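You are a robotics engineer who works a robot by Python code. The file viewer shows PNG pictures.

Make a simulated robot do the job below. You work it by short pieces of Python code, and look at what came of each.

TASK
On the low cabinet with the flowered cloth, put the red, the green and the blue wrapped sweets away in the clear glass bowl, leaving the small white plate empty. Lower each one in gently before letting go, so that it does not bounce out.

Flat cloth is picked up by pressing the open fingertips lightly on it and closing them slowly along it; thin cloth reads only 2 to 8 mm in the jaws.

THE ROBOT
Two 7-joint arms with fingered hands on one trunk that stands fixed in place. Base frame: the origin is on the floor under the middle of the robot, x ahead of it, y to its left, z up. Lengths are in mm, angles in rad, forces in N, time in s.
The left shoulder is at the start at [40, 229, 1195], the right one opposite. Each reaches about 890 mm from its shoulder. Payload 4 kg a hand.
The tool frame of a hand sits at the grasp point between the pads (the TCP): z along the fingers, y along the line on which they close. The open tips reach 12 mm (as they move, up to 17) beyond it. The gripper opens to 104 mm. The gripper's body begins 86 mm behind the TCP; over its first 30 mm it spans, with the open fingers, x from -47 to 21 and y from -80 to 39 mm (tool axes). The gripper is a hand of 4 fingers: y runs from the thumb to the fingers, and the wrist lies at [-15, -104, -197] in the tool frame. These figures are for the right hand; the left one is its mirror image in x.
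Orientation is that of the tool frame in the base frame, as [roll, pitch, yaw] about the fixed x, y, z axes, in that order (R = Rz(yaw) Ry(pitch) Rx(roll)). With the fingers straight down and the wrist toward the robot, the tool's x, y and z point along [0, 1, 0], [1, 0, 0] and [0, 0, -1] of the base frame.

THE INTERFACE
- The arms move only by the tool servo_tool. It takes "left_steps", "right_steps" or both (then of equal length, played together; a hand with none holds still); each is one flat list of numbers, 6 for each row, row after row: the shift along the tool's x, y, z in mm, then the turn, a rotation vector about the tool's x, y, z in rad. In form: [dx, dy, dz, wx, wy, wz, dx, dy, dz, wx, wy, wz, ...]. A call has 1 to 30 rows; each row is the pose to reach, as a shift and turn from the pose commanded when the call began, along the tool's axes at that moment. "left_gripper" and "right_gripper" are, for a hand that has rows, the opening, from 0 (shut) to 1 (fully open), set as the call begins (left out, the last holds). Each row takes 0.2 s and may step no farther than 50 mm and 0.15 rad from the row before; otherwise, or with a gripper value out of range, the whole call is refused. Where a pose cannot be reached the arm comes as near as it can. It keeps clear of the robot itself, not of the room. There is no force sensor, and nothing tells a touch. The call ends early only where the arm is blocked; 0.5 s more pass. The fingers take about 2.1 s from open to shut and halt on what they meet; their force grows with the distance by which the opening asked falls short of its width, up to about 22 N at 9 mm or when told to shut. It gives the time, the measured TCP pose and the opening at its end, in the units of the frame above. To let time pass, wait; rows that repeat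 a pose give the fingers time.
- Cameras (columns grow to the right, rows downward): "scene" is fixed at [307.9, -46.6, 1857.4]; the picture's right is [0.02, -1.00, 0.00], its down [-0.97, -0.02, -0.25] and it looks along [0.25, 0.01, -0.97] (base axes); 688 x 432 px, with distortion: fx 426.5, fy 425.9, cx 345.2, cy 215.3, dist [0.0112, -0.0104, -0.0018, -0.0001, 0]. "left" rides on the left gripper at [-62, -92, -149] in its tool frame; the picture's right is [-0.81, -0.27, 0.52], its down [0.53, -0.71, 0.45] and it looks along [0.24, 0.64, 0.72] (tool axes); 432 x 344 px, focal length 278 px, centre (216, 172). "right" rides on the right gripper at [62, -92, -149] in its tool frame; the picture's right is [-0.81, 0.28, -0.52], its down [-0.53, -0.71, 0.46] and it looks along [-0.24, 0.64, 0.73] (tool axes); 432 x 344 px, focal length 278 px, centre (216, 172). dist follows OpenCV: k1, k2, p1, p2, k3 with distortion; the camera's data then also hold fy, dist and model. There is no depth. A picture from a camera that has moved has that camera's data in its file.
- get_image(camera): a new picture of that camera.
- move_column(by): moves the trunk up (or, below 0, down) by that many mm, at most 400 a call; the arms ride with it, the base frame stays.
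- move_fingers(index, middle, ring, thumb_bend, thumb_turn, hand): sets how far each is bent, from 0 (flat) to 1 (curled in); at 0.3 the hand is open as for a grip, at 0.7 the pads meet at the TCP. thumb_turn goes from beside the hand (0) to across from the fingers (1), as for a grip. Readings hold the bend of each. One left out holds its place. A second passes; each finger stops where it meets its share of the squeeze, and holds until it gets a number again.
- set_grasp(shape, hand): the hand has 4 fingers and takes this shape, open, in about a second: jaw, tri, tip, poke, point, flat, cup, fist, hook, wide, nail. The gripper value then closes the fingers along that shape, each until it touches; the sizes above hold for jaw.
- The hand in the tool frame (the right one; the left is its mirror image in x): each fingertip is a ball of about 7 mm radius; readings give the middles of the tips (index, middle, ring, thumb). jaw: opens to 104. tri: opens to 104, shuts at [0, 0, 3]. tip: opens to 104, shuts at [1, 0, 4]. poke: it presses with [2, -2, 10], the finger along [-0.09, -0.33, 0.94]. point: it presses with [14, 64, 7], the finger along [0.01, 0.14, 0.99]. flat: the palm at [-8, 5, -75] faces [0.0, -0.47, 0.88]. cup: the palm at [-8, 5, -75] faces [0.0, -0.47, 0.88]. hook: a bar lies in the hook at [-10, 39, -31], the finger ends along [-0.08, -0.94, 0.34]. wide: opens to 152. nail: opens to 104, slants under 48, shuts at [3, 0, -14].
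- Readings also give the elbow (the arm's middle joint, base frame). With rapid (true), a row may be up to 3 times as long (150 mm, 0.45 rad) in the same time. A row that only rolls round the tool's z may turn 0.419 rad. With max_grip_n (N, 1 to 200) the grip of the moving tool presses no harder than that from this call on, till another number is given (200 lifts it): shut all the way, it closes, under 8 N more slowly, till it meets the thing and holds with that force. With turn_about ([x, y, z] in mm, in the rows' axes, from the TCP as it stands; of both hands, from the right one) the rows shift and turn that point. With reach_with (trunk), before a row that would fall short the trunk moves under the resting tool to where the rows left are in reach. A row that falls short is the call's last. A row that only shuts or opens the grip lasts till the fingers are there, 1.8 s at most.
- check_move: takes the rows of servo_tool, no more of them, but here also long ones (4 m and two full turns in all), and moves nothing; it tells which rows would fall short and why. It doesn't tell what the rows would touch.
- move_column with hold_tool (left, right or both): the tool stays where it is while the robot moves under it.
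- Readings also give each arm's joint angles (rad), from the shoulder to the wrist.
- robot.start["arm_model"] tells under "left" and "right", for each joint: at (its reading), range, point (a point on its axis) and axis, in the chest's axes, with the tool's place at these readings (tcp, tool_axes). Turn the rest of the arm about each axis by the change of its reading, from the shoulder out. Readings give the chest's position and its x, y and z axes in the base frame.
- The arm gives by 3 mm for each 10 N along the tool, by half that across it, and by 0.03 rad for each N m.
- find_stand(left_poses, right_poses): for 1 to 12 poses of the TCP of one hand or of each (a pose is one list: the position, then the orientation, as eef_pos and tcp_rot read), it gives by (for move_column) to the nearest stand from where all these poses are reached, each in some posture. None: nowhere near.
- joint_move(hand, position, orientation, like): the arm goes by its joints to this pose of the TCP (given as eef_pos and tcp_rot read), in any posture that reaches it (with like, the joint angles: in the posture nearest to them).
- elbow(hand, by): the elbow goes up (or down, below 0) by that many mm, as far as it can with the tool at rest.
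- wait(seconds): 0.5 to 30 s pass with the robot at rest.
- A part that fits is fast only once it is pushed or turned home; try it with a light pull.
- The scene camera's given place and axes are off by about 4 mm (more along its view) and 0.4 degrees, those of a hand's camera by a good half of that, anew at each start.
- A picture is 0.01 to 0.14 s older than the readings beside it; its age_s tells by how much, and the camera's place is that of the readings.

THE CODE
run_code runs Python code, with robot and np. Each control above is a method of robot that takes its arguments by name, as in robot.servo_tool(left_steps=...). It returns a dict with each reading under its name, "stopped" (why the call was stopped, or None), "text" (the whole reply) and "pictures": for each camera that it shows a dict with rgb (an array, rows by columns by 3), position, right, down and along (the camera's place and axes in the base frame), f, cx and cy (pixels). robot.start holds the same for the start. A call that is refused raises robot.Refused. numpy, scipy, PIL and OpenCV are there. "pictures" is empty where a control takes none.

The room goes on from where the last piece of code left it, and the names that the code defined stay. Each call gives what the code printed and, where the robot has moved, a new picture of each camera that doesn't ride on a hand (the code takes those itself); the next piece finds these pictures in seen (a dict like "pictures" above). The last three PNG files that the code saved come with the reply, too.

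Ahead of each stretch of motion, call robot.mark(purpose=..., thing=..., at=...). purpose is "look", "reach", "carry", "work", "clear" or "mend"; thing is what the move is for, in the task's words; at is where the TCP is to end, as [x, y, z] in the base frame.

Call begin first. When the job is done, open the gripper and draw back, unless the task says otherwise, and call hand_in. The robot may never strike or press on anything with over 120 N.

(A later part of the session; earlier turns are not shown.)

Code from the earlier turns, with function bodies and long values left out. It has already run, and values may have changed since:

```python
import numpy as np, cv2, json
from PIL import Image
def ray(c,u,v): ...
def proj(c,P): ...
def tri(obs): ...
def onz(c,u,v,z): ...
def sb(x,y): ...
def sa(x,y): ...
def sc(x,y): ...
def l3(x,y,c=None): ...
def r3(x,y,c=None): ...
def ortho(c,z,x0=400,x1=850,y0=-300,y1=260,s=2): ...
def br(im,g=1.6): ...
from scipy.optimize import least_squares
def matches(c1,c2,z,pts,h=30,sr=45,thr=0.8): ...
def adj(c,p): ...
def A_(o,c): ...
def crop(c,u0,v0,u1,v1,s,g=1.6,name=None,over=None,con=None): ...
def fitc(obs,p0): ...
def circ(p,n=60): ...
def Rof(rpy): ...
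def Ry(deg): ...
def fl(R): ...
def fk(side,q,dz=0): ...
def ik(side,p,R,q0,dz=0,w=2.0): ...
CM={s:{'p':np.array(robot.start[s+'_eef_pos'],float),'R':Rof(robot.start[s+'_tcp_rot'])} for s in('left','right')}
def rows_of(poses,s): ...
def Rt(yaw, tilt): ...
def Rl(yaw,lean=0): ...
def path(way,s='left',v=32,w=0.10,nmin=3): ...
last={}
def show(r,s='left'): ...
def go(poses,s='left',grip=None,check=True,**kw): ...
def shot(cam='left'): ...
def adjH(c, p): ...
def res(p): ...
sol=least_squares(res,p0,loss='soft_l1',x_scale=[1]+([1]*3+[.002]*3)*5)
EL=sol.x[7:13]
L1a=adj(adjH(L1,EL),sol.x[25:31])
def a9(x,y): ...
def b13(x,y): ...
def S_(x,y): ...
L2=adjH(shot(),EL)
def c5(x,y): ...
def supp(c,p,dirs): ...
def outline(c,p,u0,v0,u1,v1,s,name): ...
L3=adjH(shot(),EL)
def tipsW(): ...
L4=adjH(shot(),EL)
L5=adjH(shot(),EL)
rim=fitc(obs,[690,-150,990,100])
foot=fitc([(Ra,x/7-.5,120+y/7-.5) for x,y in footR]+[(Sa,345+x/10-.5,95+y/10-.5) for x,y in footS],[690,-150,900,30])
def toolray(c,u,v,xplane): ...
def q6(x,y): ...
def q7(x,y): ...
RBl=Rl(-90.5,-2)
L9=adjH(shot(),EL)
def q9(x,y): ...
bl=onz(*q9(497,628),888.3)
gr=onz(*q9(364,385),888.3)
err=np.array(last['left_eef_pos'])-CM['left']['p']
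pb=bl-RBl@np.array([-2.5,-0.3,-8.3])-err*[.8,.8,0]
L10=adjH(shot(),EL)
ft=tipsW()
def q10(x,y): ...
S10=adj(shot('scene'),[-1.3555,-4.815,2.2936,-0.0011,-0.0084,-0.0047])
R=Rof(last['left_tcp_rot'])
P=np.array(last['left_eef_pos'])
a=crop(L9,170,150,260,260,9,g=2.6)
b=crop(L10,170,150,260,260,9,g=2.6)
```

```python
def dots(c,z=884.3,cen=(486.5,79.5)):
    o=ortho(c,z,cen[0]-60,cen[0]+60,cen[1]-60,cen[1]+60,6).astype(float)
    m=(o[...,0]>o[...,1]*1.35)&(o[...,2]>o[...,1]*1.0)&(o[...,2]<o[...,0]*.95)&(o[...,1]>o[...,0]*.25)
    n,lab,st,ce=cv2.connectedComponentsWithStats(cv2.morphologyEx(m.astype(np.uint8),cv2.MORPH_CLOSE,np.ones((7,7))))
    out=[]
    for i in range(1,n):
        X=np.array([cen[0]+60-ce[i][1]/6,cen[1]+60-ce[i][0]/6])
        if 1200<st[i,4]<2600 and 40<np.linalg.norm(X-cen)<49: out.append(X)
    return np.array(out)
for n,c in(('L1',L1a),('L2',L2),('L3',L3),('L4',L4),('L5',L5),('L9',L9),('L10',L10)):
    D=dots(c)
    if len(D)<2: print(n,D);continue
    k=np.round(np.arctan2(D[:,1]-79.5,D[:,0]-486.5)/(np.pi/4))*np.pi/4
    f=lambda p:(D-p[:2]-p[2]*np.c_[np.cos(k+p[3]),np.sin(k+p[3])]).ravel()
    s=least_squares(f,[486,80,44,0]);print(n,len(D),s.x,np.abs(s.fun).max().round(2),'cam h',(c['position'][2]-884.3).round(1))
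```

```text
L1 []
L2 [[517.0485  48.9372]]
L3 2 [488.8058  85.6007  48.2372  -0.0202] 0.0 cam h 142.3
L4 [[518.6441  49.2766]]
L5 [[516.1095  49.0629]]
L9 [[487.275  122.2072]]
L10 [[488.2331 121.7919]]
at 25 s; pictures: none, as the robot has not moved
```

```python
RT=Rl(-91,0)
robot.mark(purpose='mend',thing='blue wrapped sweet',at=[495,100,922])
r=go(path([([496,100.3,922],RT)],v=15))
r=robot.set_grasp(shape='tip',hand='left');show(r)
robot.mark(purpose='reach',thing='blue wrapped sweet',at=[495,100,894])
r=go([(np.array([496,100.3,z]),RT) for z in np.linspace(921,912,8)],grip=26/104)
L11=adjH(shot(),EL)
ft=tipsW();print(ft)
crop(L11,140,140,300,300,6,name='a.png',g=2,over=[(ft,(0,255,255))]);
```

```text
t 26.3 stopped None pos [493.1, 102.8, 923.3] cmd [496.  100.3 922. ] roterr [ 0.001 -0.001  0.006] w 28.5 
 tips [[-1.8, 20.7, -14.8], [8.7, -4.1, -46.4], [25.3, -7.0, -56.2], [-1.7, -22.2, -15.3]] 
 q [1.278, 0.787, -1.388, 1.791, 1.752, -1.061, -0.705] chest [17.9, 0.0, 1198.4]
t 27.2 stopped None pos [492.8, 102.6, 923.0] cmd [496.  100.3 922. ] roterr [0.001 0.001 0.006] w 91.9 
 tips [[0.4, 55.5, 3.0], [8.7, -4.1, -46.4], [25.3, -7.0, -56.2], [-0.8, -58.4, 2.2]] 
 q [1.276, 0.785, -1.388, 1.791, 1.752, -1.061, -0.705] chest [17.6, 0.0, 1198.5]
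t 30.9 stopped None pos [494.7, 103.0, 911.3] cmd [496.  100.3 912. ] roterr [0.001 0.001 0.004] w 26.9 
 tips [[0.6, 20.3, 3.8], [8.7, -4.1, -46.4], [25.3, -7.0, -56.2], [0.2, -21.0, 2.1]] 
 q [1.258, 0.784, -1.391, 1.78, 1.742, -1.051, -0.719] chest [17.7, 0.0, 1198.5]
[[495.0323  82.6962 907.4874]
 [503.4986 106.9585 957.6937]
 [520.1446 109.6365 967.4788]
 [495.1709 123.9969 909.2122]]
at 31 s; pictures: scene, a.png
```

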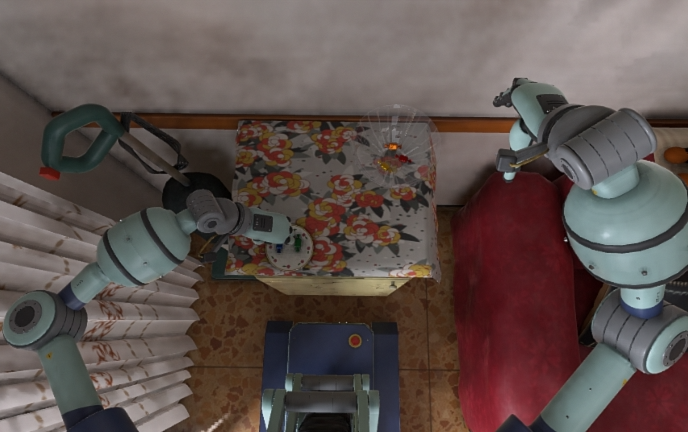

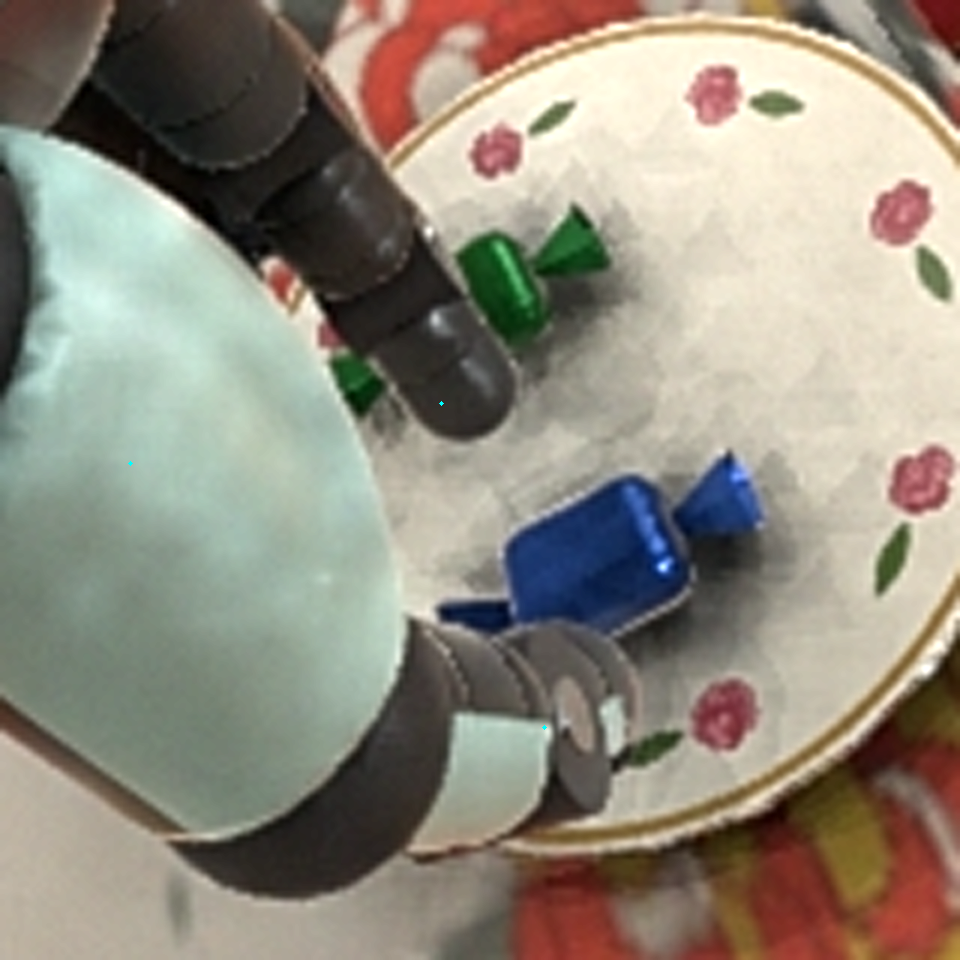

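```python
def q11(x,y): return (L11,140+x/6-.5,140+y/6-.5)
bl=onz(*q11(598,565),888.3);print('blue',bl,'cone',onz(*q11(746,492),888.3),'green cone',onz(*q11(592,236),888.3))
err=np.array(last['left_eef_pos'])-CM['left']['p'];print(err)
pb=bl-RT@np.array([-0.8,-0.3,0])-err*[.9,.9,0];pb[2]=893.3;print(pb)
robot.mark(purpose='reach',thing='blue wrapped sweet',at=pb.round(1).tolist())
r=go(path([(pb+[0,0,10],RT),(pb,RT)],v=7))
L12=adjH(shot(),EL)
ft=tipsW();print(ft)
crop(L12,140,140,300,300,6,name='a.png',g=2,over=[(ft,(0,255,255))]);
```

```text
blue [490.8134 100.5041 888.3   ] cone [471.1623 101.9689 888.3   ] green cone [475.1135  59.1219 888.3   ]
[-1.3  2.7 -0.7]
[492.7781  97.7602 893.3   ]
t 32.3 stopped None pos [490.7, 99.0, 898.9] cmd [492.8  97.8 893.3] roterr [ 0.002 -0.006  0.005] w 25.6 
 tips [[0.6, 20.3, 3.8], [8.7, -4.1, -46.4], [25.3, -7.0, -56.2], [-0.1, -17.6, 3.0]] 
 q [1.232, 0.778, -1.398, 1.782, 1.716, -1.025, -0.719] chest [15.6, -0.3, 1199.8]
[[491.0794  78.7001 895.0713]
 [499.1691 102.9248 945.3578]
 [515.7434 105.6104 955.2619]
 [490.8291 116.6045 895.9275]]
at 32 s; pictures: scene, a.png
```

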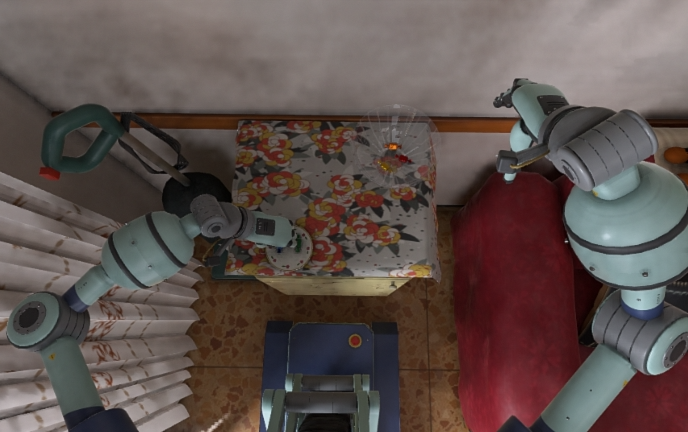

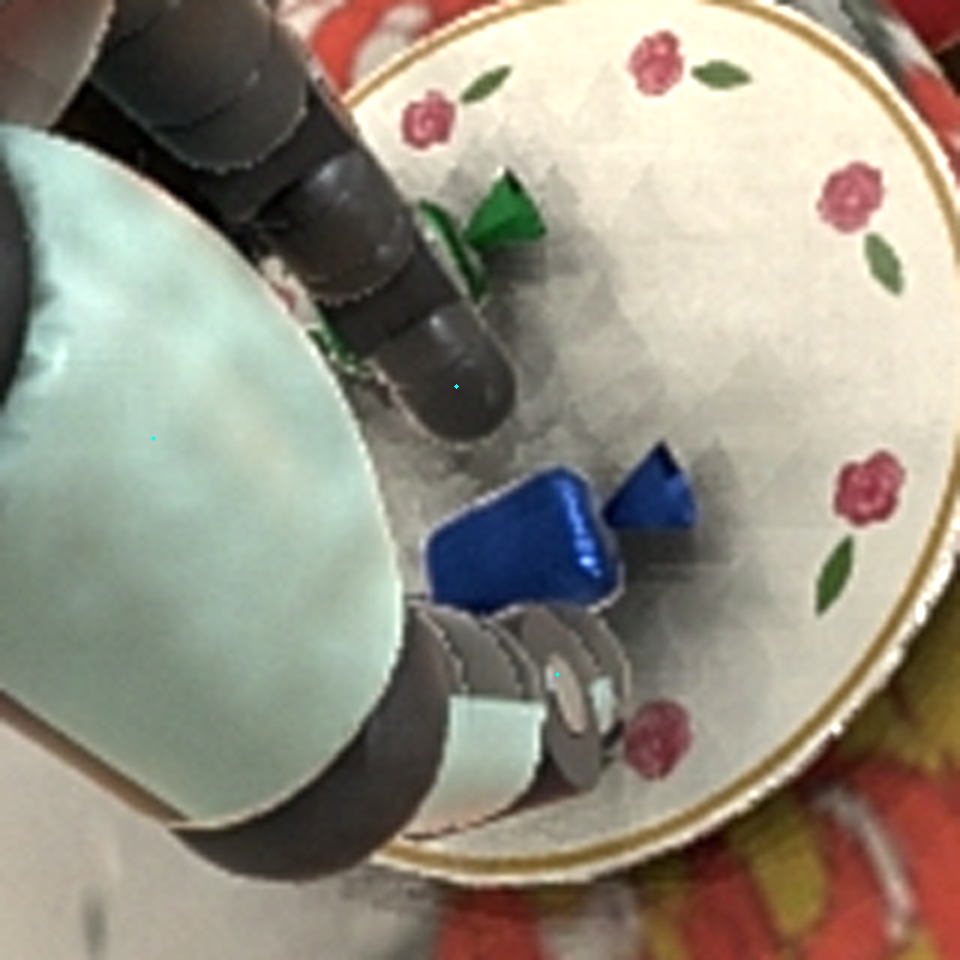

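```python
pb2=pb.copy();pb2[2]=897.8;pb2[1]+=0.5
robot.mark(purpose='reach',thing='blue wrapped sweet',at=pb2.round(1).tolist())
r=go([(pb2,RT)]*5,grip=0,max_grip_n=5)
L13=adjH(shot(),EL)
ft=tipsW();print(ft)
crop(L13,140,140,300,300,6,name='a.png',g=2,over=[(ft,(0,255,255))]);
```

```text
t 33.8 stopped None pos [490.5, 99.7, 898.8] cmd [492.8  98.3 897.8] roterr [ 0.002 -0.002  0.003] w 14.4 
 tips [[-0.4, 13.1, 4.1], [8.1, -2.7, -53.2], [25.2, -7.6, -62.2], [0.0, -12.7, 1.4]] 
 q [1.23, 0.78, -1.396, 1.782, 1.719, -1.03, -0.721] chest [16.2, -0.1, 1197.4]
[[489.925   86.6133 894.6783]
 [498.5294 102.2031 952.0203]
 [515.6781 106.8491 961.0623]
 [490.6806 112.4009 897.4202]]
at 34 s; pictures: scene, a.png
```

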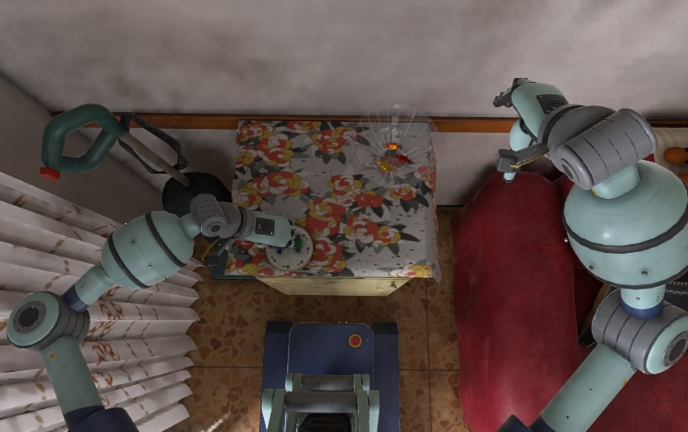

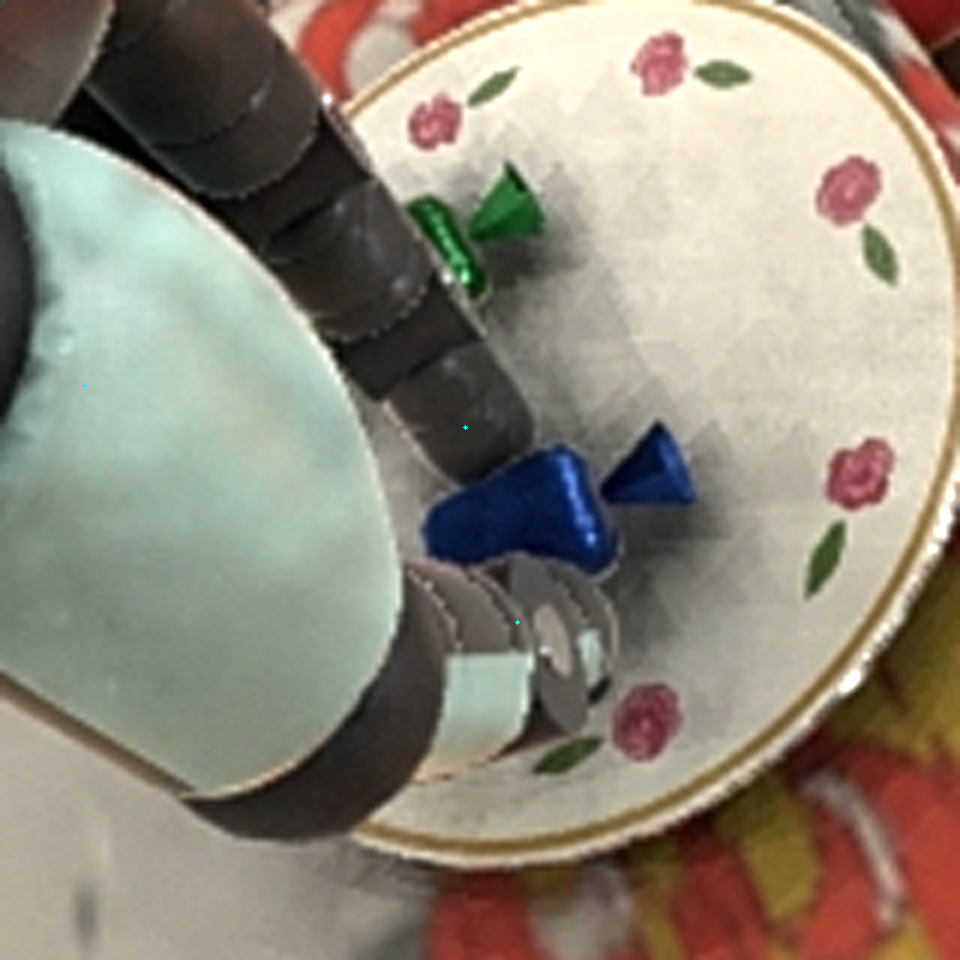

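```python
robot.mark(purpose='carry',thing='blue wrapped sweet',at=[705,-150,912])
r=go([(pb2+[0,0,z],RT) for z in(5,12,20,28,36)])
L14=adjH(shot(),EL)
ft=tipsW();print(ft)
crop(L14,140,140,320,320,5,name='a.png',g=1.8);
```

```text
t 35.3 stopped None pos [491.1, 99.6, 933.7] cmd [492.8  98.3 933.8] roterr [ 0.001 -0.001  0.005] w 14.3 
 tips [[-0.4, 13.1, 4.1], [7.2, -2.6, -56.9], [25.2, -5.3, -63.3], [1.0, -13.7, 3.1]] 
 q [1.281, 0.791, -1.361, 1.812, 1.749, -1.086, -0.677] chest [16.4, -0.0, 1197.4]
[[490.547   86.5081 929.5918]
 [498.2734 102.0804 990.6087]
 [516.298  104.5605 997.0283]
 [492.2674 113.2888 930.6091]]
at 35 s; pictures: scene, a.png
```

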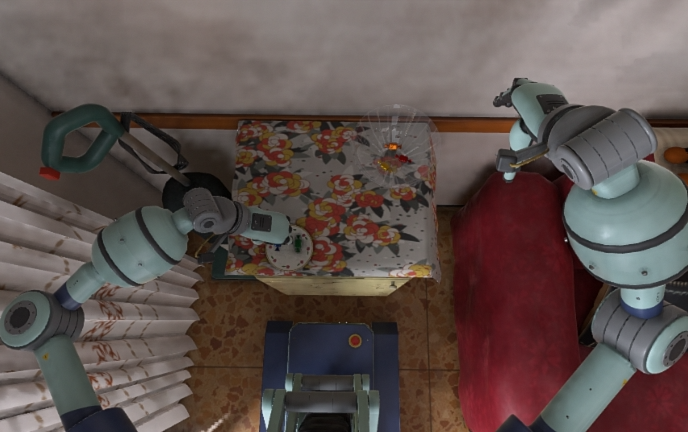

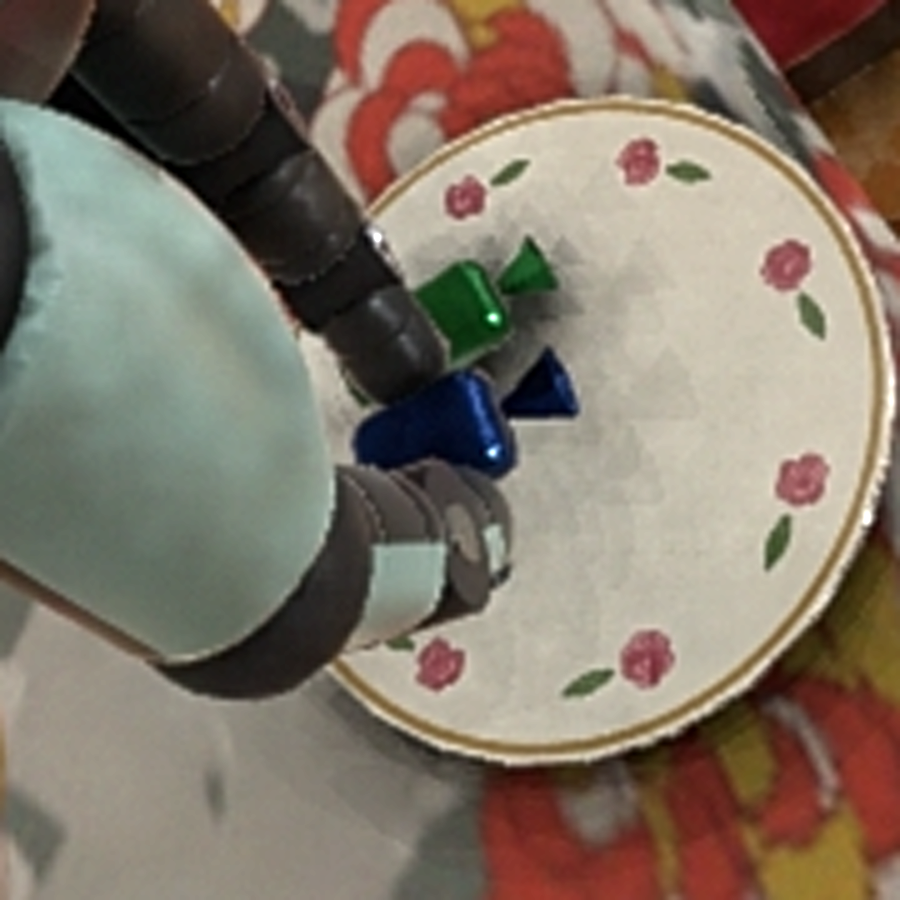

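```python
BC=np.array([702.3,-159.5])
def floor(X): return 897+0.55*np.maximum(0,np.linalg.norm(X-BC,axis=-1)-31)
def sweetH(X,s,m):
    c,ang,z=s;e=np.array([np.cos(ang),np.sin(ang)]);d=X-np.array(c);a=np.abs(d@e);b=np.abs(d@np.array([-e[1],e[0]]))
    body=(a<10.3+m)&(b<7.3+m);cone=(a<20.7+m)&(b<1.5+m+4*np.clip((a-10.3)/10,0,1))
    return np.where(body,z+6,np.where(cone,z+4,0))
inb=[(((733,-160.3),np.radians(88),908),2.5),(((682,-141),np.radians(55),907),2.5),(((703.3,-184.7),np.radians(69),905.5),0)]
def Hm(X,lst): return np.max([floor(X)]+[sweetH(X,s,m) for s,m in lst],axis=0)
rs=np.random.RandomState(1);sph=rs.randn(160,3);sph/=np.linalg.norm(sph,axis=1)[:,None];sph=sph[sph[:,2]>-.2]
HP=[np.array([0,y,z])+r*sph for y,z,r in((14,3.5,7),(18,3.5,7),(22,-6,7.5),(28,-16,8),(-14,3,7.5),(-18,3,7.5),(-21,-7,8.5),(-24,-18,10))]
SW=np.array([[x,y,11] for x in np.linspace(-10,10,5) for y in(-6,0,6)]+[[x,y,9] for x in(-20,20) for y in(-4,0,4)])
HP=np.vstack(HP+[SW])
def search(lst,yaws=(-45,-35,-25,-15,-5),lean=8):
    out=[]
    for yaw in yaws:
        R=Rl(yaw,lean);Q=(HP-[0,0,6])@R.T;Qs=(SW-[0,0,6])@R.T
        for x in np.arange(672,730,2.):
            for y in np.arange(-192,-126,2.):
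                z=np.max(Hm(Q[:,:2]+[x,y],lst)-Q[:,2]);zs=np.max(Hm(Qs[:,:2]+[x,y],[(s,0) for s,_ in lst])-Qs[:,2])
                out.append((z,z-floor(np.array([x,y]))-5,z-zs,yaw,x,y))
    return np.array(out)
o=search(inb)
for yaw in(-45,-35,-25,-15,-5):
    k=o[o[:,3]==yaw];print(k[np.argsort(k[:,0])[:5]].round(1))
```

```text
[[ 912.1    9.7    0.   -45.   678.  -180. ]
 [ 912.2   10.2    0.7  -45.   678.  -178. ]
 [ 912.2   10.1    0.5  -45.   676.  -176. ]
 [ 912.3    9.7    0.   -45.   676.  -178. ]
 [ 912.6    9.7    0.   -45.   674.  -176. ]]
[[ 910.9    8.9    0.   -35.   676.  -174. ]
 [ 911.6    9.5    0.   -35.   676.  -176. ]
 [ 912.2    9.6    0.   -35.   676.  -178. ]
 [ 912.4    9.5    0.   -35.   674.  -176. ]
 [ 912.7   10.7    2.   -35.   678.  -176. ]]
[[ 912.1   10.     0.9  -25.   676.  -176. ]
 [ 912.7   10.     0.7  -25.   676.  -178. ]
 [ 913.    11.     2.6  -25.   678.  -176. ]
 [ 913.     9.7    0.3  -25.   676.  -180. ]
 [ 913.    11.     1.9  -25.   678.  -178. ]]
[[ 913.    11.     3.1  -15.   678.  -176. ]
 [ 913.    10.6    1.5  -15.   678.  -180. ]
 [ 913.    11.     2.4  -15.   678.  -178. ]
 [ 913.5   10.3    1.2  -15.   678.  -182. ]
 [ 913.5   11.5    3.6  -15.   680.  -178. ]]
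[[ 913.5   11.5    4.2   -5.   680.  -178. ]
 [ 913.5   11.5    3.3   -5.   680.  -180. ]
 [ 913.5   11.5    5.7   -5.   682.  -176. ]
 [ 913.5   11.2    2.4   -5.   680.  -182. ]
 [ 913.6   10.4    1.5   -5.   680.  -184. ]]
at 35 s; pictures: none, as the robot has not moved
```

```python
RB2=Rl(-30,7)
pd=np.array([676.0,-177.0,922.5])
robot.mark(purpose='carry',thing='blue wrapped sweet',at=pd.tolist())
ps=path([([525,62,995],Rl(-78,1)),([610,-65,1028],Rl(-45,5)),([678,-158,1012],RB2),([680,-173,962],RB2)],v=28,w=.11)
ps=ps[:-2]+[(np.array(a),RB2) for a in([680,-172,968],[679,-174.5,953],[677.5,-176,941],[676.5,-177,932],[676,-177,926],pd)]
print(np.array([a for a,_ in ps]).round())
r=go(ps)
L15=adjH(shot(),EL);R15=adjH(shot('right'),sol.x[13:19])
Image.fromarray(crop(L15,60,80,400,344,4,g=1.5,over=[(circ(rim),(0,255,0)),(circ(foot,20),(0,255,255))])).save('a.png')
crop(R15,0,120,150,270,7,name='b.png');
```

```text
[[ 495.   96.  940.]
 [ 502.   89.  958.]
 [ 513.   76.  981.]
 [ 525.   61.  995.]
 [ 539.   44. 1005.]
 [ 553.   22. 1013.]
 [ 568.   -1. 1019.]
 [ 583.  -25. 1024.]
 [ 599.  -49. 1027.]
 [ 615.  -72. 1028.]
 [ 634.  -96. 1026.]
 [ 654. -121. 1023.]
 [ 670. -143. 1018.]
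 [ 678. -158. 1012.]
 [ 679. -168.  992.]
 [ 680. -172.  968.]
 [ 679. -174.  953.]
 [ 678. -176.  941.]
 [ 676. -177.  932.]
 [ 676. -177.  926.]
 [ 676. -177.  922.]]
t 39.7 stopped None pos [673.6, -174.6, 922.3] cmd [ 676.  -177.   922.5] roterr [0.005 0.    0.003] w 13.2 
 tips [[0.9, 14.2, 3.8], [7.2, -2.6, -56.9], [25.2, -5.3, -63.3], [-0.9, -13.4, 2.0]] 
 q [1.41, -0.113, -1.574, 0.934, 0.93, -0.853, 0.738] chest [16.6, -0.1, 1197.1]
at 40 s; pictures: scene, a.png, b.png
```

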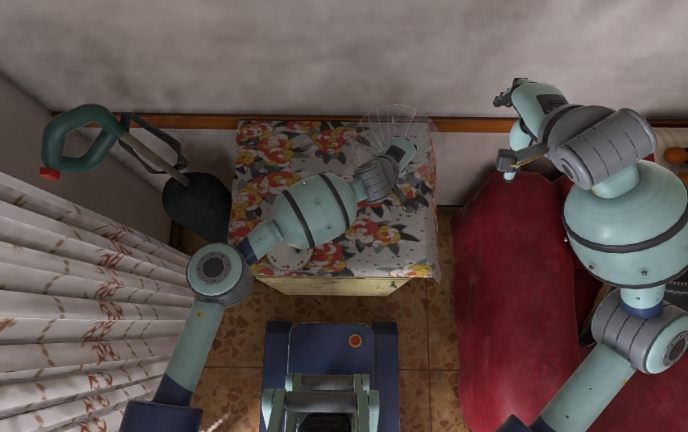

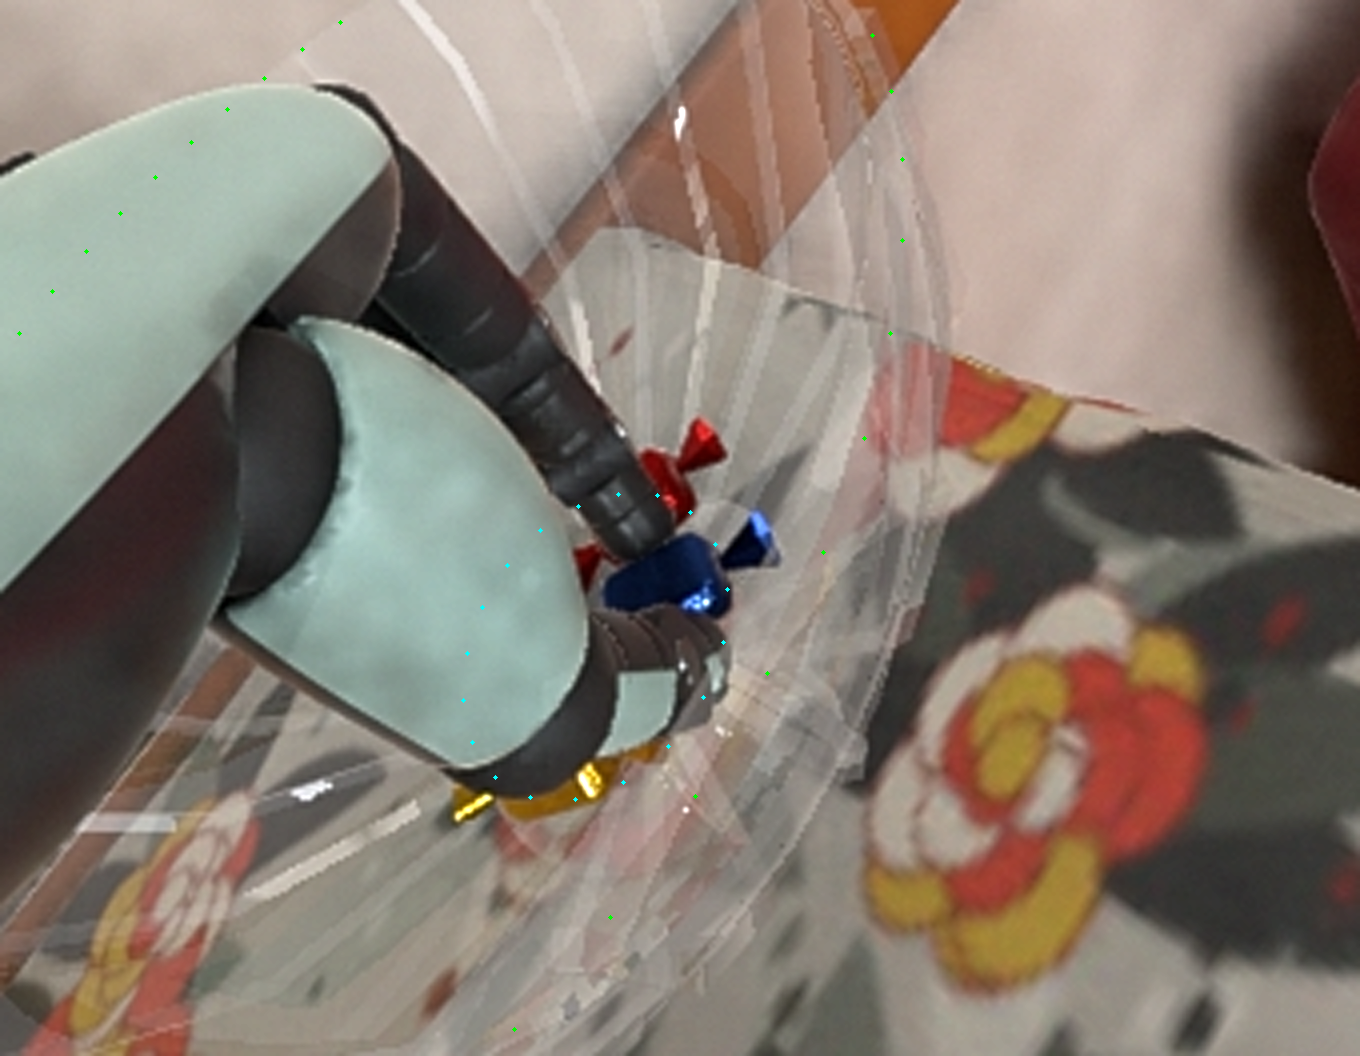

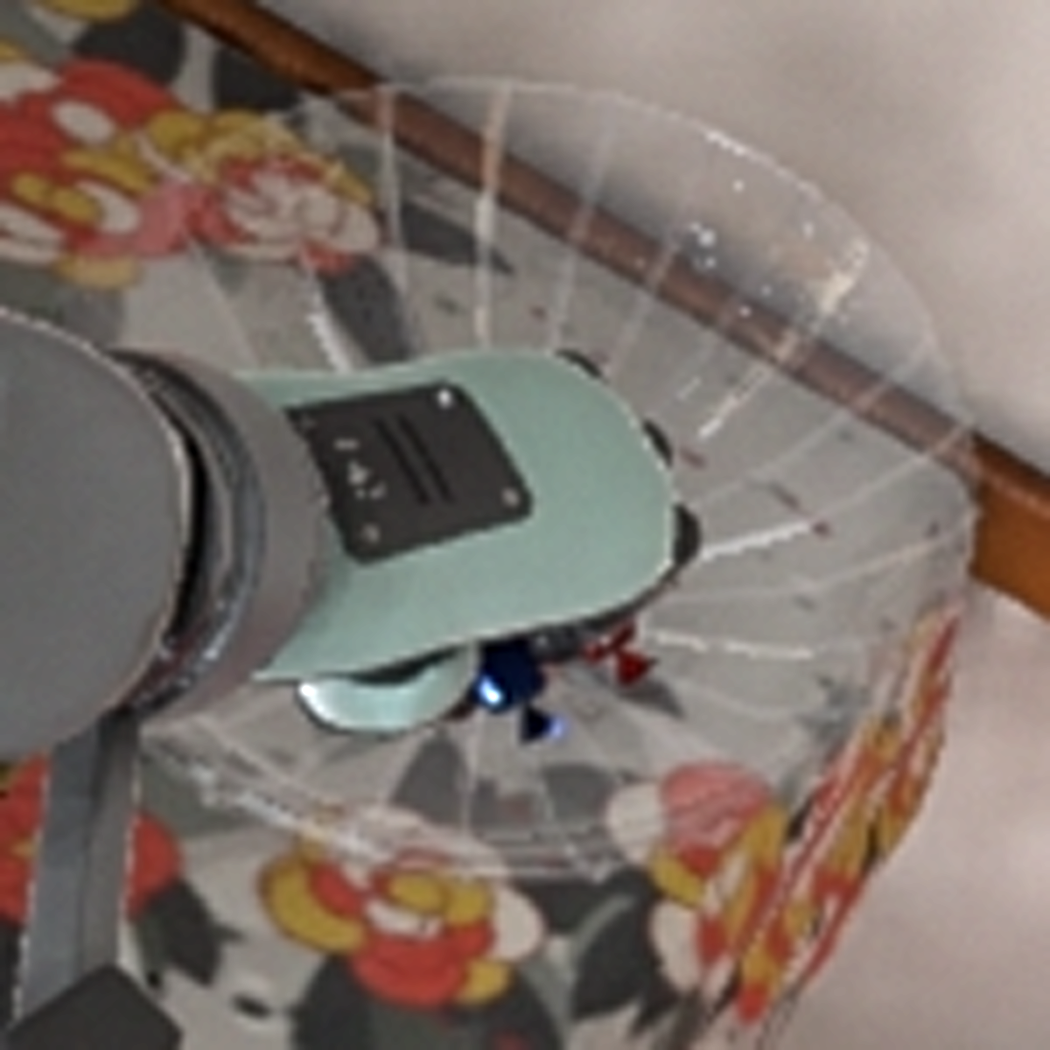

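```python
robot.mark(purpose='clear',thing='blue wrapped sweet',at=[680,-172,965])
r=go([(pd+[0.8,-0.6,-1],RB2)]*4,grip=26/104)
L16=adjH(shot(),EL)
crop(L16,150,150,340,344,5,name='a.png',g=1.6,over=[(circ(foot,20),(0,255,255))]);
```

```text
t 41.0 stopped None pos [676.2, -174.3, 921.2] cmd [ 676.8 -177.6  921.5] roterr [ 0.003 -0.001  0.003] w 24.6 
 tips [[-0.3, 20.1, 3.5], [8.2, -5.0, -50.6], [25.4, -5.5, -58.4], [-0.3, -19.5, 2.3]] 
 q [1.408, -0.119, -1.573, 0.925, 0.932, -0.852, 0.735] chest [16.6, -0.1, 1197.1]
at 41 s; pictures: scene, a.png
```

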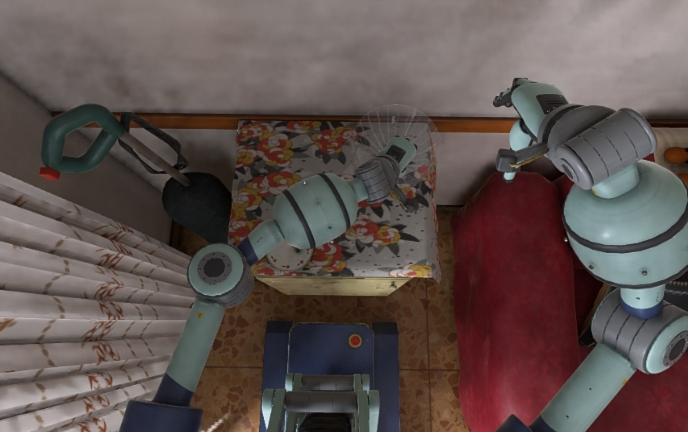

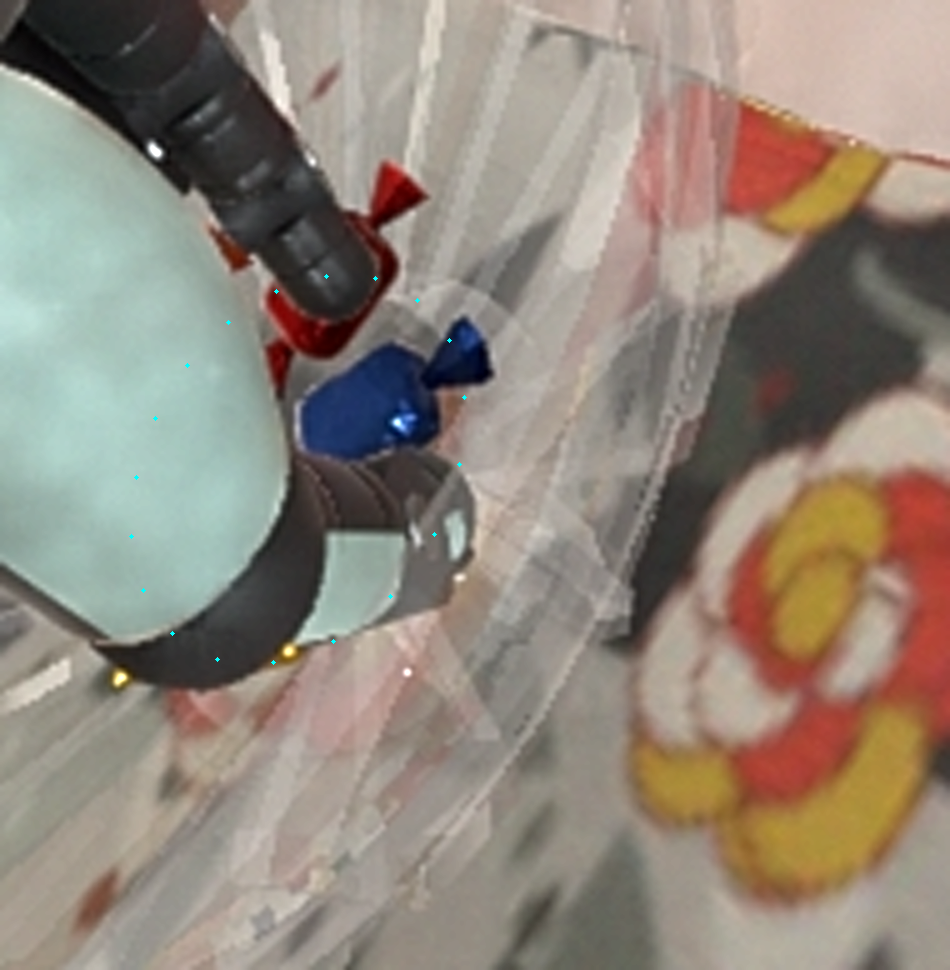

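```python
def q14(x,y): return (L14,140+x/5-.5,140+y/5-.5)
g1=onz(*q14(543,262),888.3);print(g1)
RG=Rl(-91,0)
pg=np.array([g1[0]+20+2.2,g1[1]-2.3,915])
print(pg)
robot.mark(purpose='reach',thing='green wrapped sweet',at=[round(pg[0],1),round(pg[1],1),899])
ps=path([([680,-173,965],RB2),([676,-156,1012],RB2),([600,-68,1024],Rl(-50,4)),([515,37,975],Rl(-84,0)),(pg,RG)],v=30,w=.115)
r=go(ps)
L17=adjH(shot(),EL);R17=adjH(shot('right'),sol.x[13:19])
crop(L17,140,140,320,320,5,name='a.png',g=1.8,over=[(tipsW(),(0,255,255))])
Image.fromarray(br(ortho(R17,905,620,790,-250,-70,6))).save('b.png')
```

```text
[473.2174  58.2854 888.3   ]
[495.4174  55.9854 915.    ]
t 44.7 stopped None pos [494.4, 57.8, 916.5] cmd [495.4  56.  915. ] roterr [-0.002 -0.001  0.005] w 24.2 
 tips [[-0.3, 20.1, 3.5], [8.7, -4.1, -47.3], [25.6, -7.1, -56.0], [-0.6, -21.5, 3.2]] 
 q [1.272, 0.682, -1.396, 1.765, 1.686, -1.04, -0.618] chest [16.6, -0.1, 1197.0]
at 45 s; pictures: scene, a.png, b.png
```

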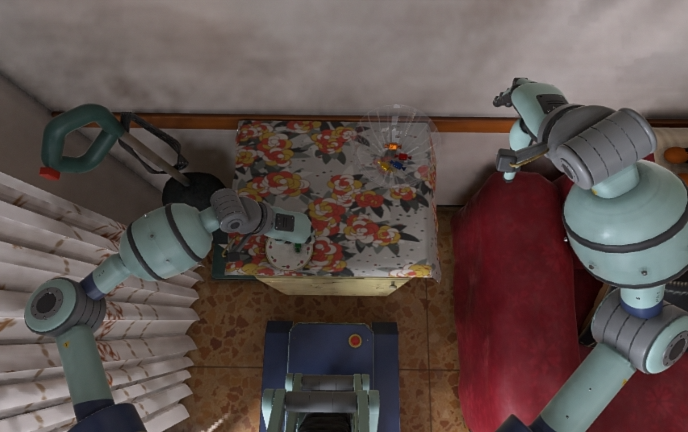

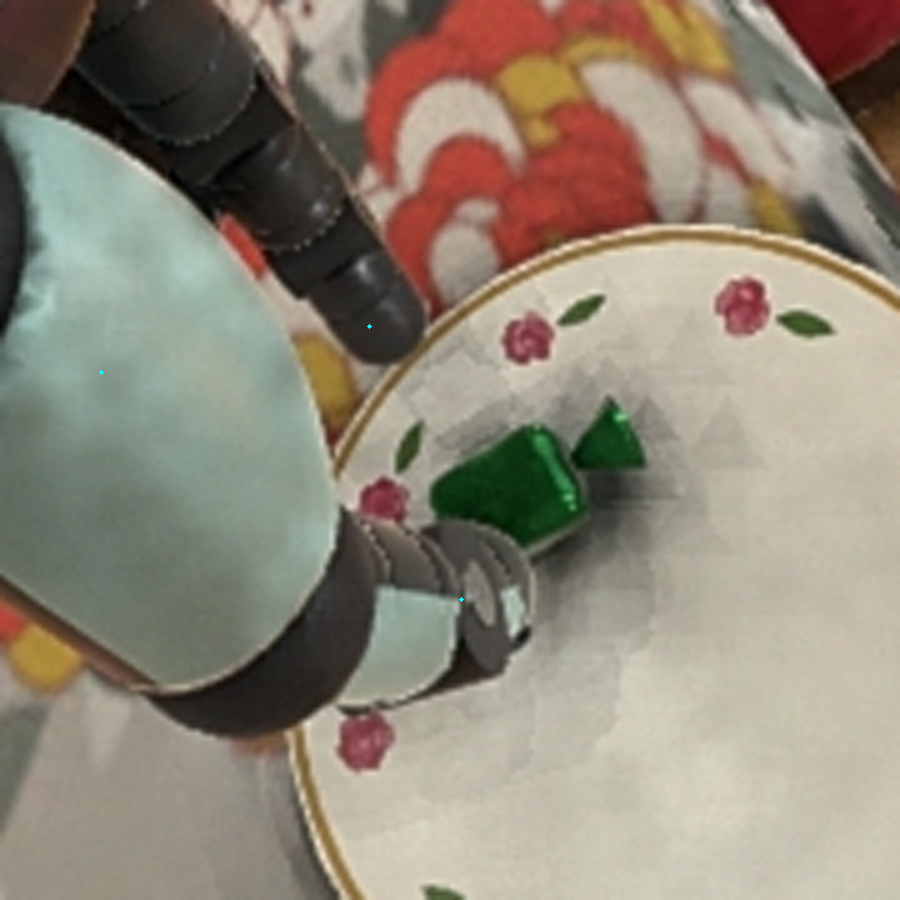

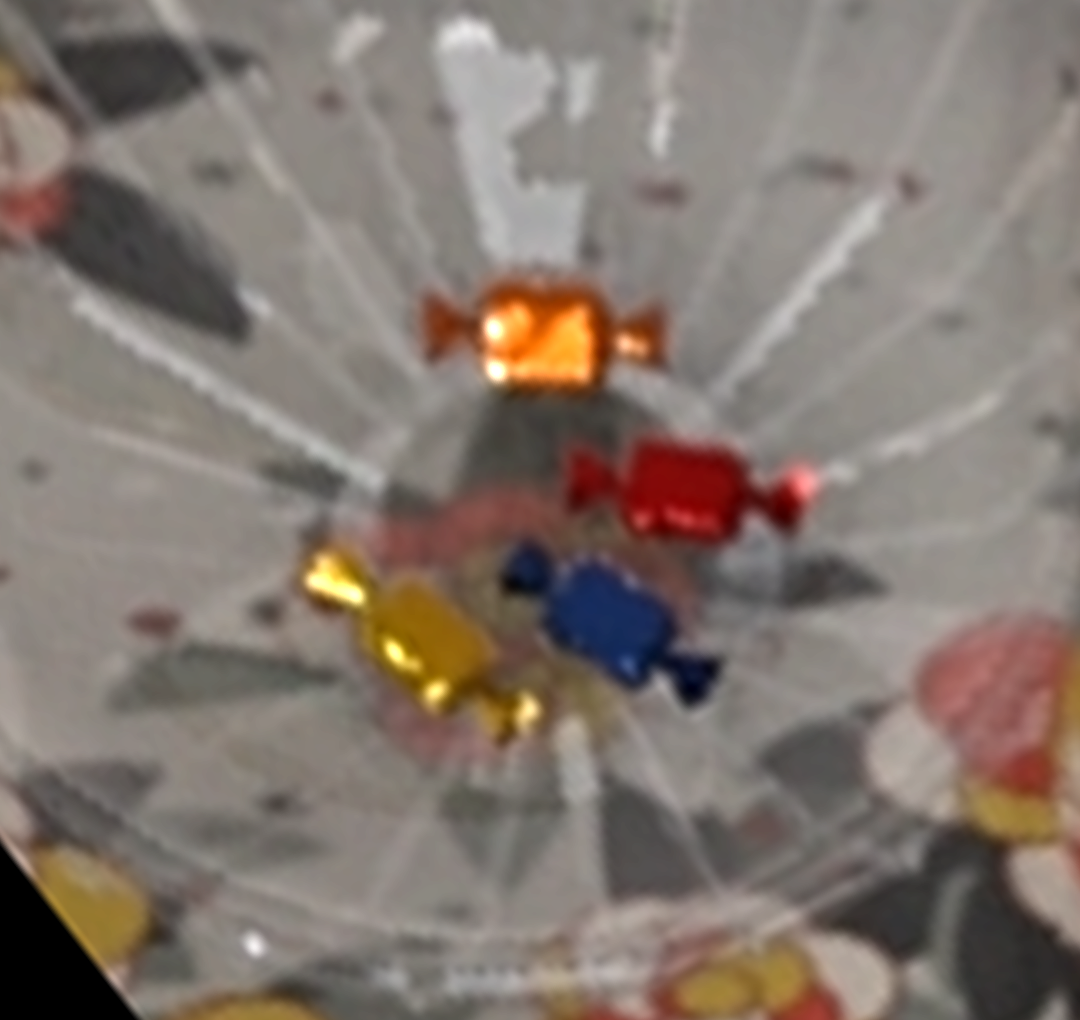

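```python
def q17(x,y): return (L17,140+x/5-.5,140+y/5-.5)
gc=onz(*q17(508,496),888.3);print(gc,onz(*q17(574,460),888.3),onz(*q17(629,432),888.3))
outline(L17,[[gc[0],gc[1],888.3,0,20.5,14.5,10,3]],205,205,290,270,10,'b.png')
RG=Rl(-90.5,2)
err=np.array(last['left_eef_pos'])-CM['left']['p']
pg=gc-RG@np.array([-1.5,-0.3,10])-err*[1,.9,0];pg[2]=897.6;print(pg)
robot.mark(purpose='reach',thing='green wrapped sweet',at=pg.round(1).tolist())
r=go(path([(pg+[0,0,10],RG),(pg,RG)],v=7))
L18=adjH(shot(),EL)
ft=tipsW();print(ft)
crop(L18,140,140,300,300,6,name='a.png',g=2,over=[(ft,(0,255,255))]);
```

```text
[492.2197  57.8547 888.3   ] [481.1866  58.1299 888.3   ] [472.3514  58.6146 888.3   ]
[494.7376  56.2577 897.6   ]
t 46.2 stopped None pos [495.7, 55.6, 899.8] cmd [494.7  56.3 897.6] roterr [-0.002  0.     0.004] w 24.0 
 tips [[-0.1, 20.3, 3.9], [8.7, -4.1, -47.3], [25.6, -7.1, -56.0], [-0.6, -21.5, 3.2]] 
 q [1.244, 0.693, -1.414, 1.754, 1.698, -0.981, -0.654] chest [16.1, 0.3, 1197.6]
[[495.4979  35.1717 896.6453]
 [504.429   61.3841 946.9183]
 [521.3454  64.6159 955.5028]
 [495.2068  76.9713 895.8156]]
at 46 s; pictures: scene, b.png, a.png
```

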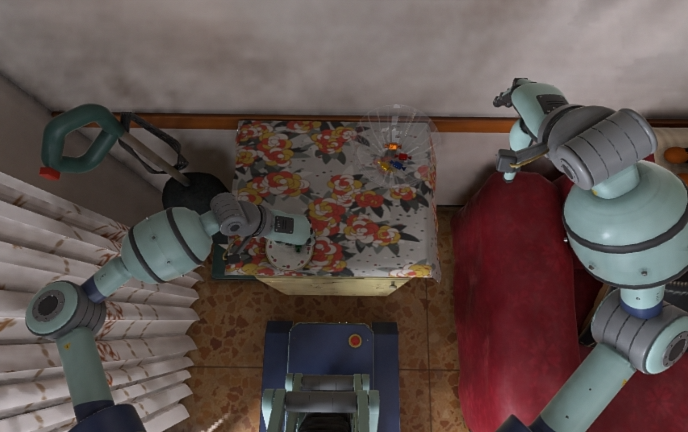

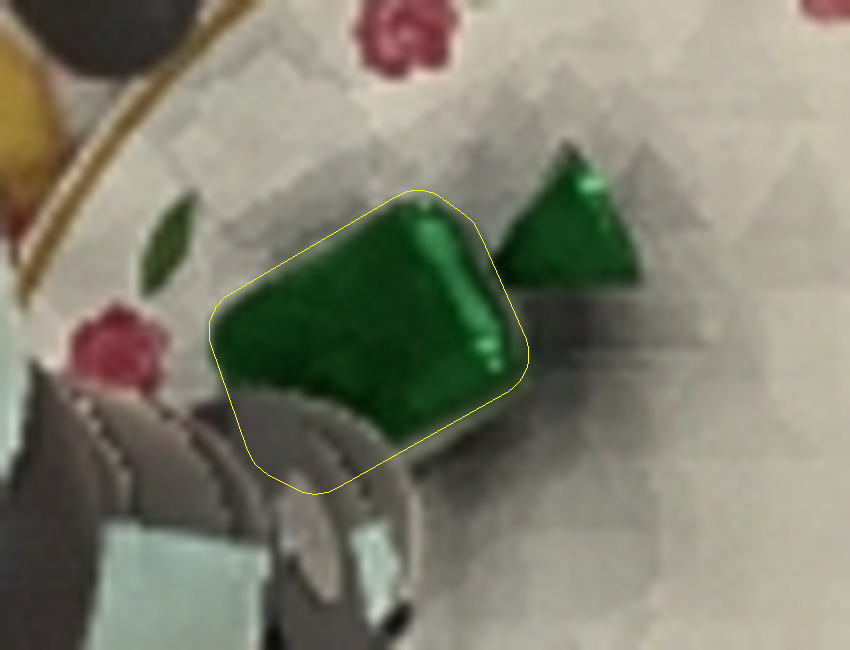

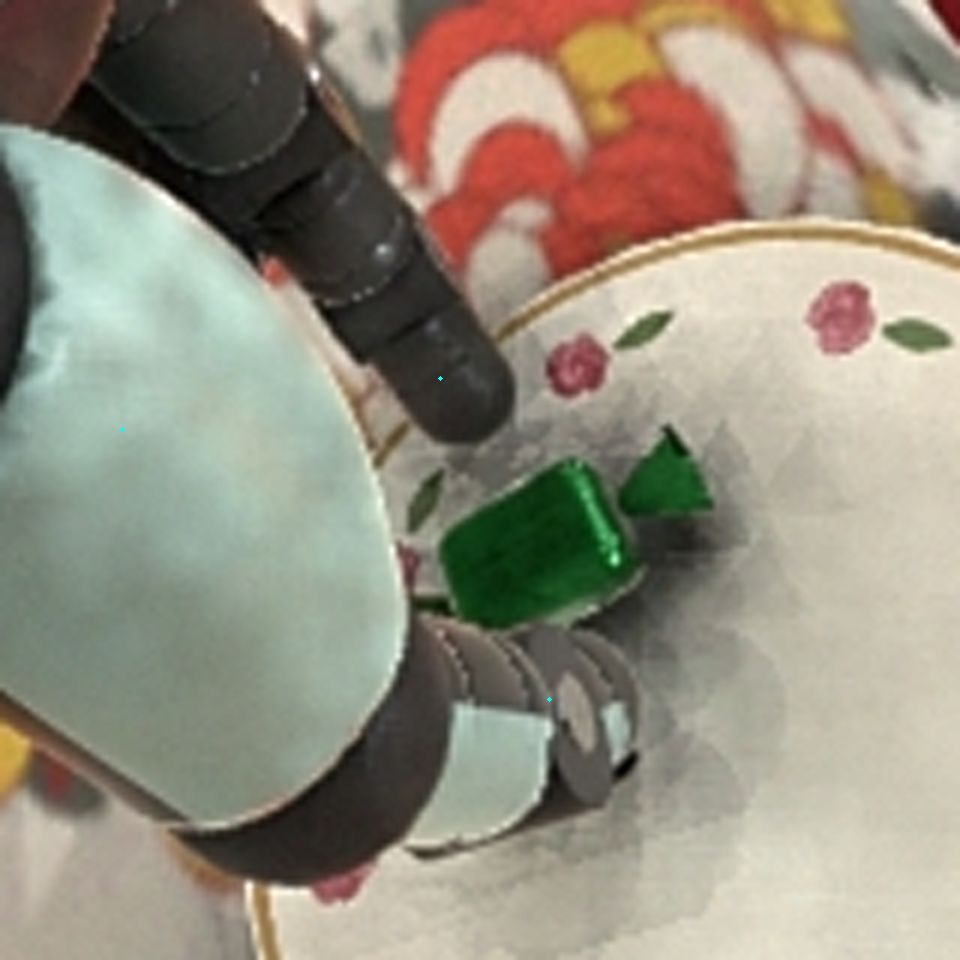

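```python
r=go([(pg,RG)]*5,grip=0,max_grip_n=5)
L19=adjH(shot(),EL)
crop(L19,140,140,300,300,6,name='a.png',g=2)
assert 10<r['left_grip_width']<17
robot.mark(purpose='carry',thing='green wrapped sweet',at=[708,-143,925])
r=go([(pg+[0,0,z],RG) for z in(5,12,20,28,36)])
L20=adjH(shot(),EL)
crop(L20,140,140,300,300,6,name='b.png',g=2)
inb=[(((733,-160.3),np.radians(88),908),2.0),(((682,-141),np.radians(55),907),2.0),(((708,-184),np.radians(84),905.5),0),(((686.5,-171.5),np.radians(57),903),0)]
o=search(inb,yaws=(-45,-35,-25,-15,-5))
for yaw in(-45,-35,-25,-15,-5):
    k=o[o[:,3]==yaw];print(k[np.argsort(k[:,0]+k[:,2]*.5)[:5]].round(1))
```

```text
t 47.8 stopped None pos [495.0, 57.9, 899.2] cmd [494.7  56.3 897.6] roterr [ 0.    -0.001  0.006] w 13.7 
 tips [[-0.7, 12.4, 4.0], [8.3, -3.4, -53.6], [25.3, -7.1, -61.0], [-1.0, -13.2, 3.0]] 
 q [1.243, 0.693, -1.415, 1.754, 1.696, -0.981, -0.654] chest [16.5, 0.4, 1197.5]
t 49.2 stopped None pos [492.1, 58.3, 935.7] cmd [494.7  56.3 933.6] roterr [ 0.    -0.002  0.006] w 14.9 
 tips [[-0.8, 12.9, 2.8], [9.0, -3.0, -57.5], [25.0, -5.1, -64.0], [-1.0, -13.2, 3.0]] 
 q [1.292, 0.707, -1.381, 1.792, 1.723, -1.033, -0.609] chest [16.5, 0.2, 1197.6]
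[[ 914.    11.3    0.   -45.   676.  -178. ]
 [ 914.    10.4    0.   -45.   674.  -178. ]
 [ 914.     9.8    0.   -45.   674.  -180. ]
 [ 914.    11.     0.   -45.   674.  -176. ]
 [ 914.    10.     0.   -45.   672.  -176. ]]
[[ 913.1    9.7    0.   -35.   672.  -174. ]
 [ 913.3   11.3    0.1  -35.   676.  -172. ]
 [ 913.3    9.4    0.   -35.   672.  -176. ]
 [ 913.9    9.4    0.   -35.   688.  -192. ]
 [ 914.     9.8    0.   -35.   674.  -180. ]]
[[ 913.1   10.2    0.   -25.   674.  -176. ]
 [ 914.    10.     0.   -25.   676.  -182. ]
 [ 914.    12.     0.   -25.   680.  -176. ]
 [ 914.    10.7    0.   -25.   676.  -180. ]
 [ 914.    11.3    0.   -25.   676.  -178. ]]
[[ 914.    11.3    0.   -15.   676.  -178. ]
 [ 914.    10.7    0.   -15.   676.  -180. ]
 [ 914.    10.     0.   -15.   678.  -184. ]
 [ 914.    10.8    0.   -15.   678.  -182. ]
 [ 914.    12.     0.   -15.   678.  -176. ]]
[[ 914.    10.8    0.    -5.   680.  -184. ]
 [ 914.    11.6    0.    -5.   680.  -182. ]
 [ 914.    12.     0.    -5.   680.  -180. ]
 [ 914.    12.     0.    -5.   680.  -178. ]
 [ 914.     9.4    0.    -5.   684.  -190. ]]
at 49 s; pictures: scene, a.png, b.png
```

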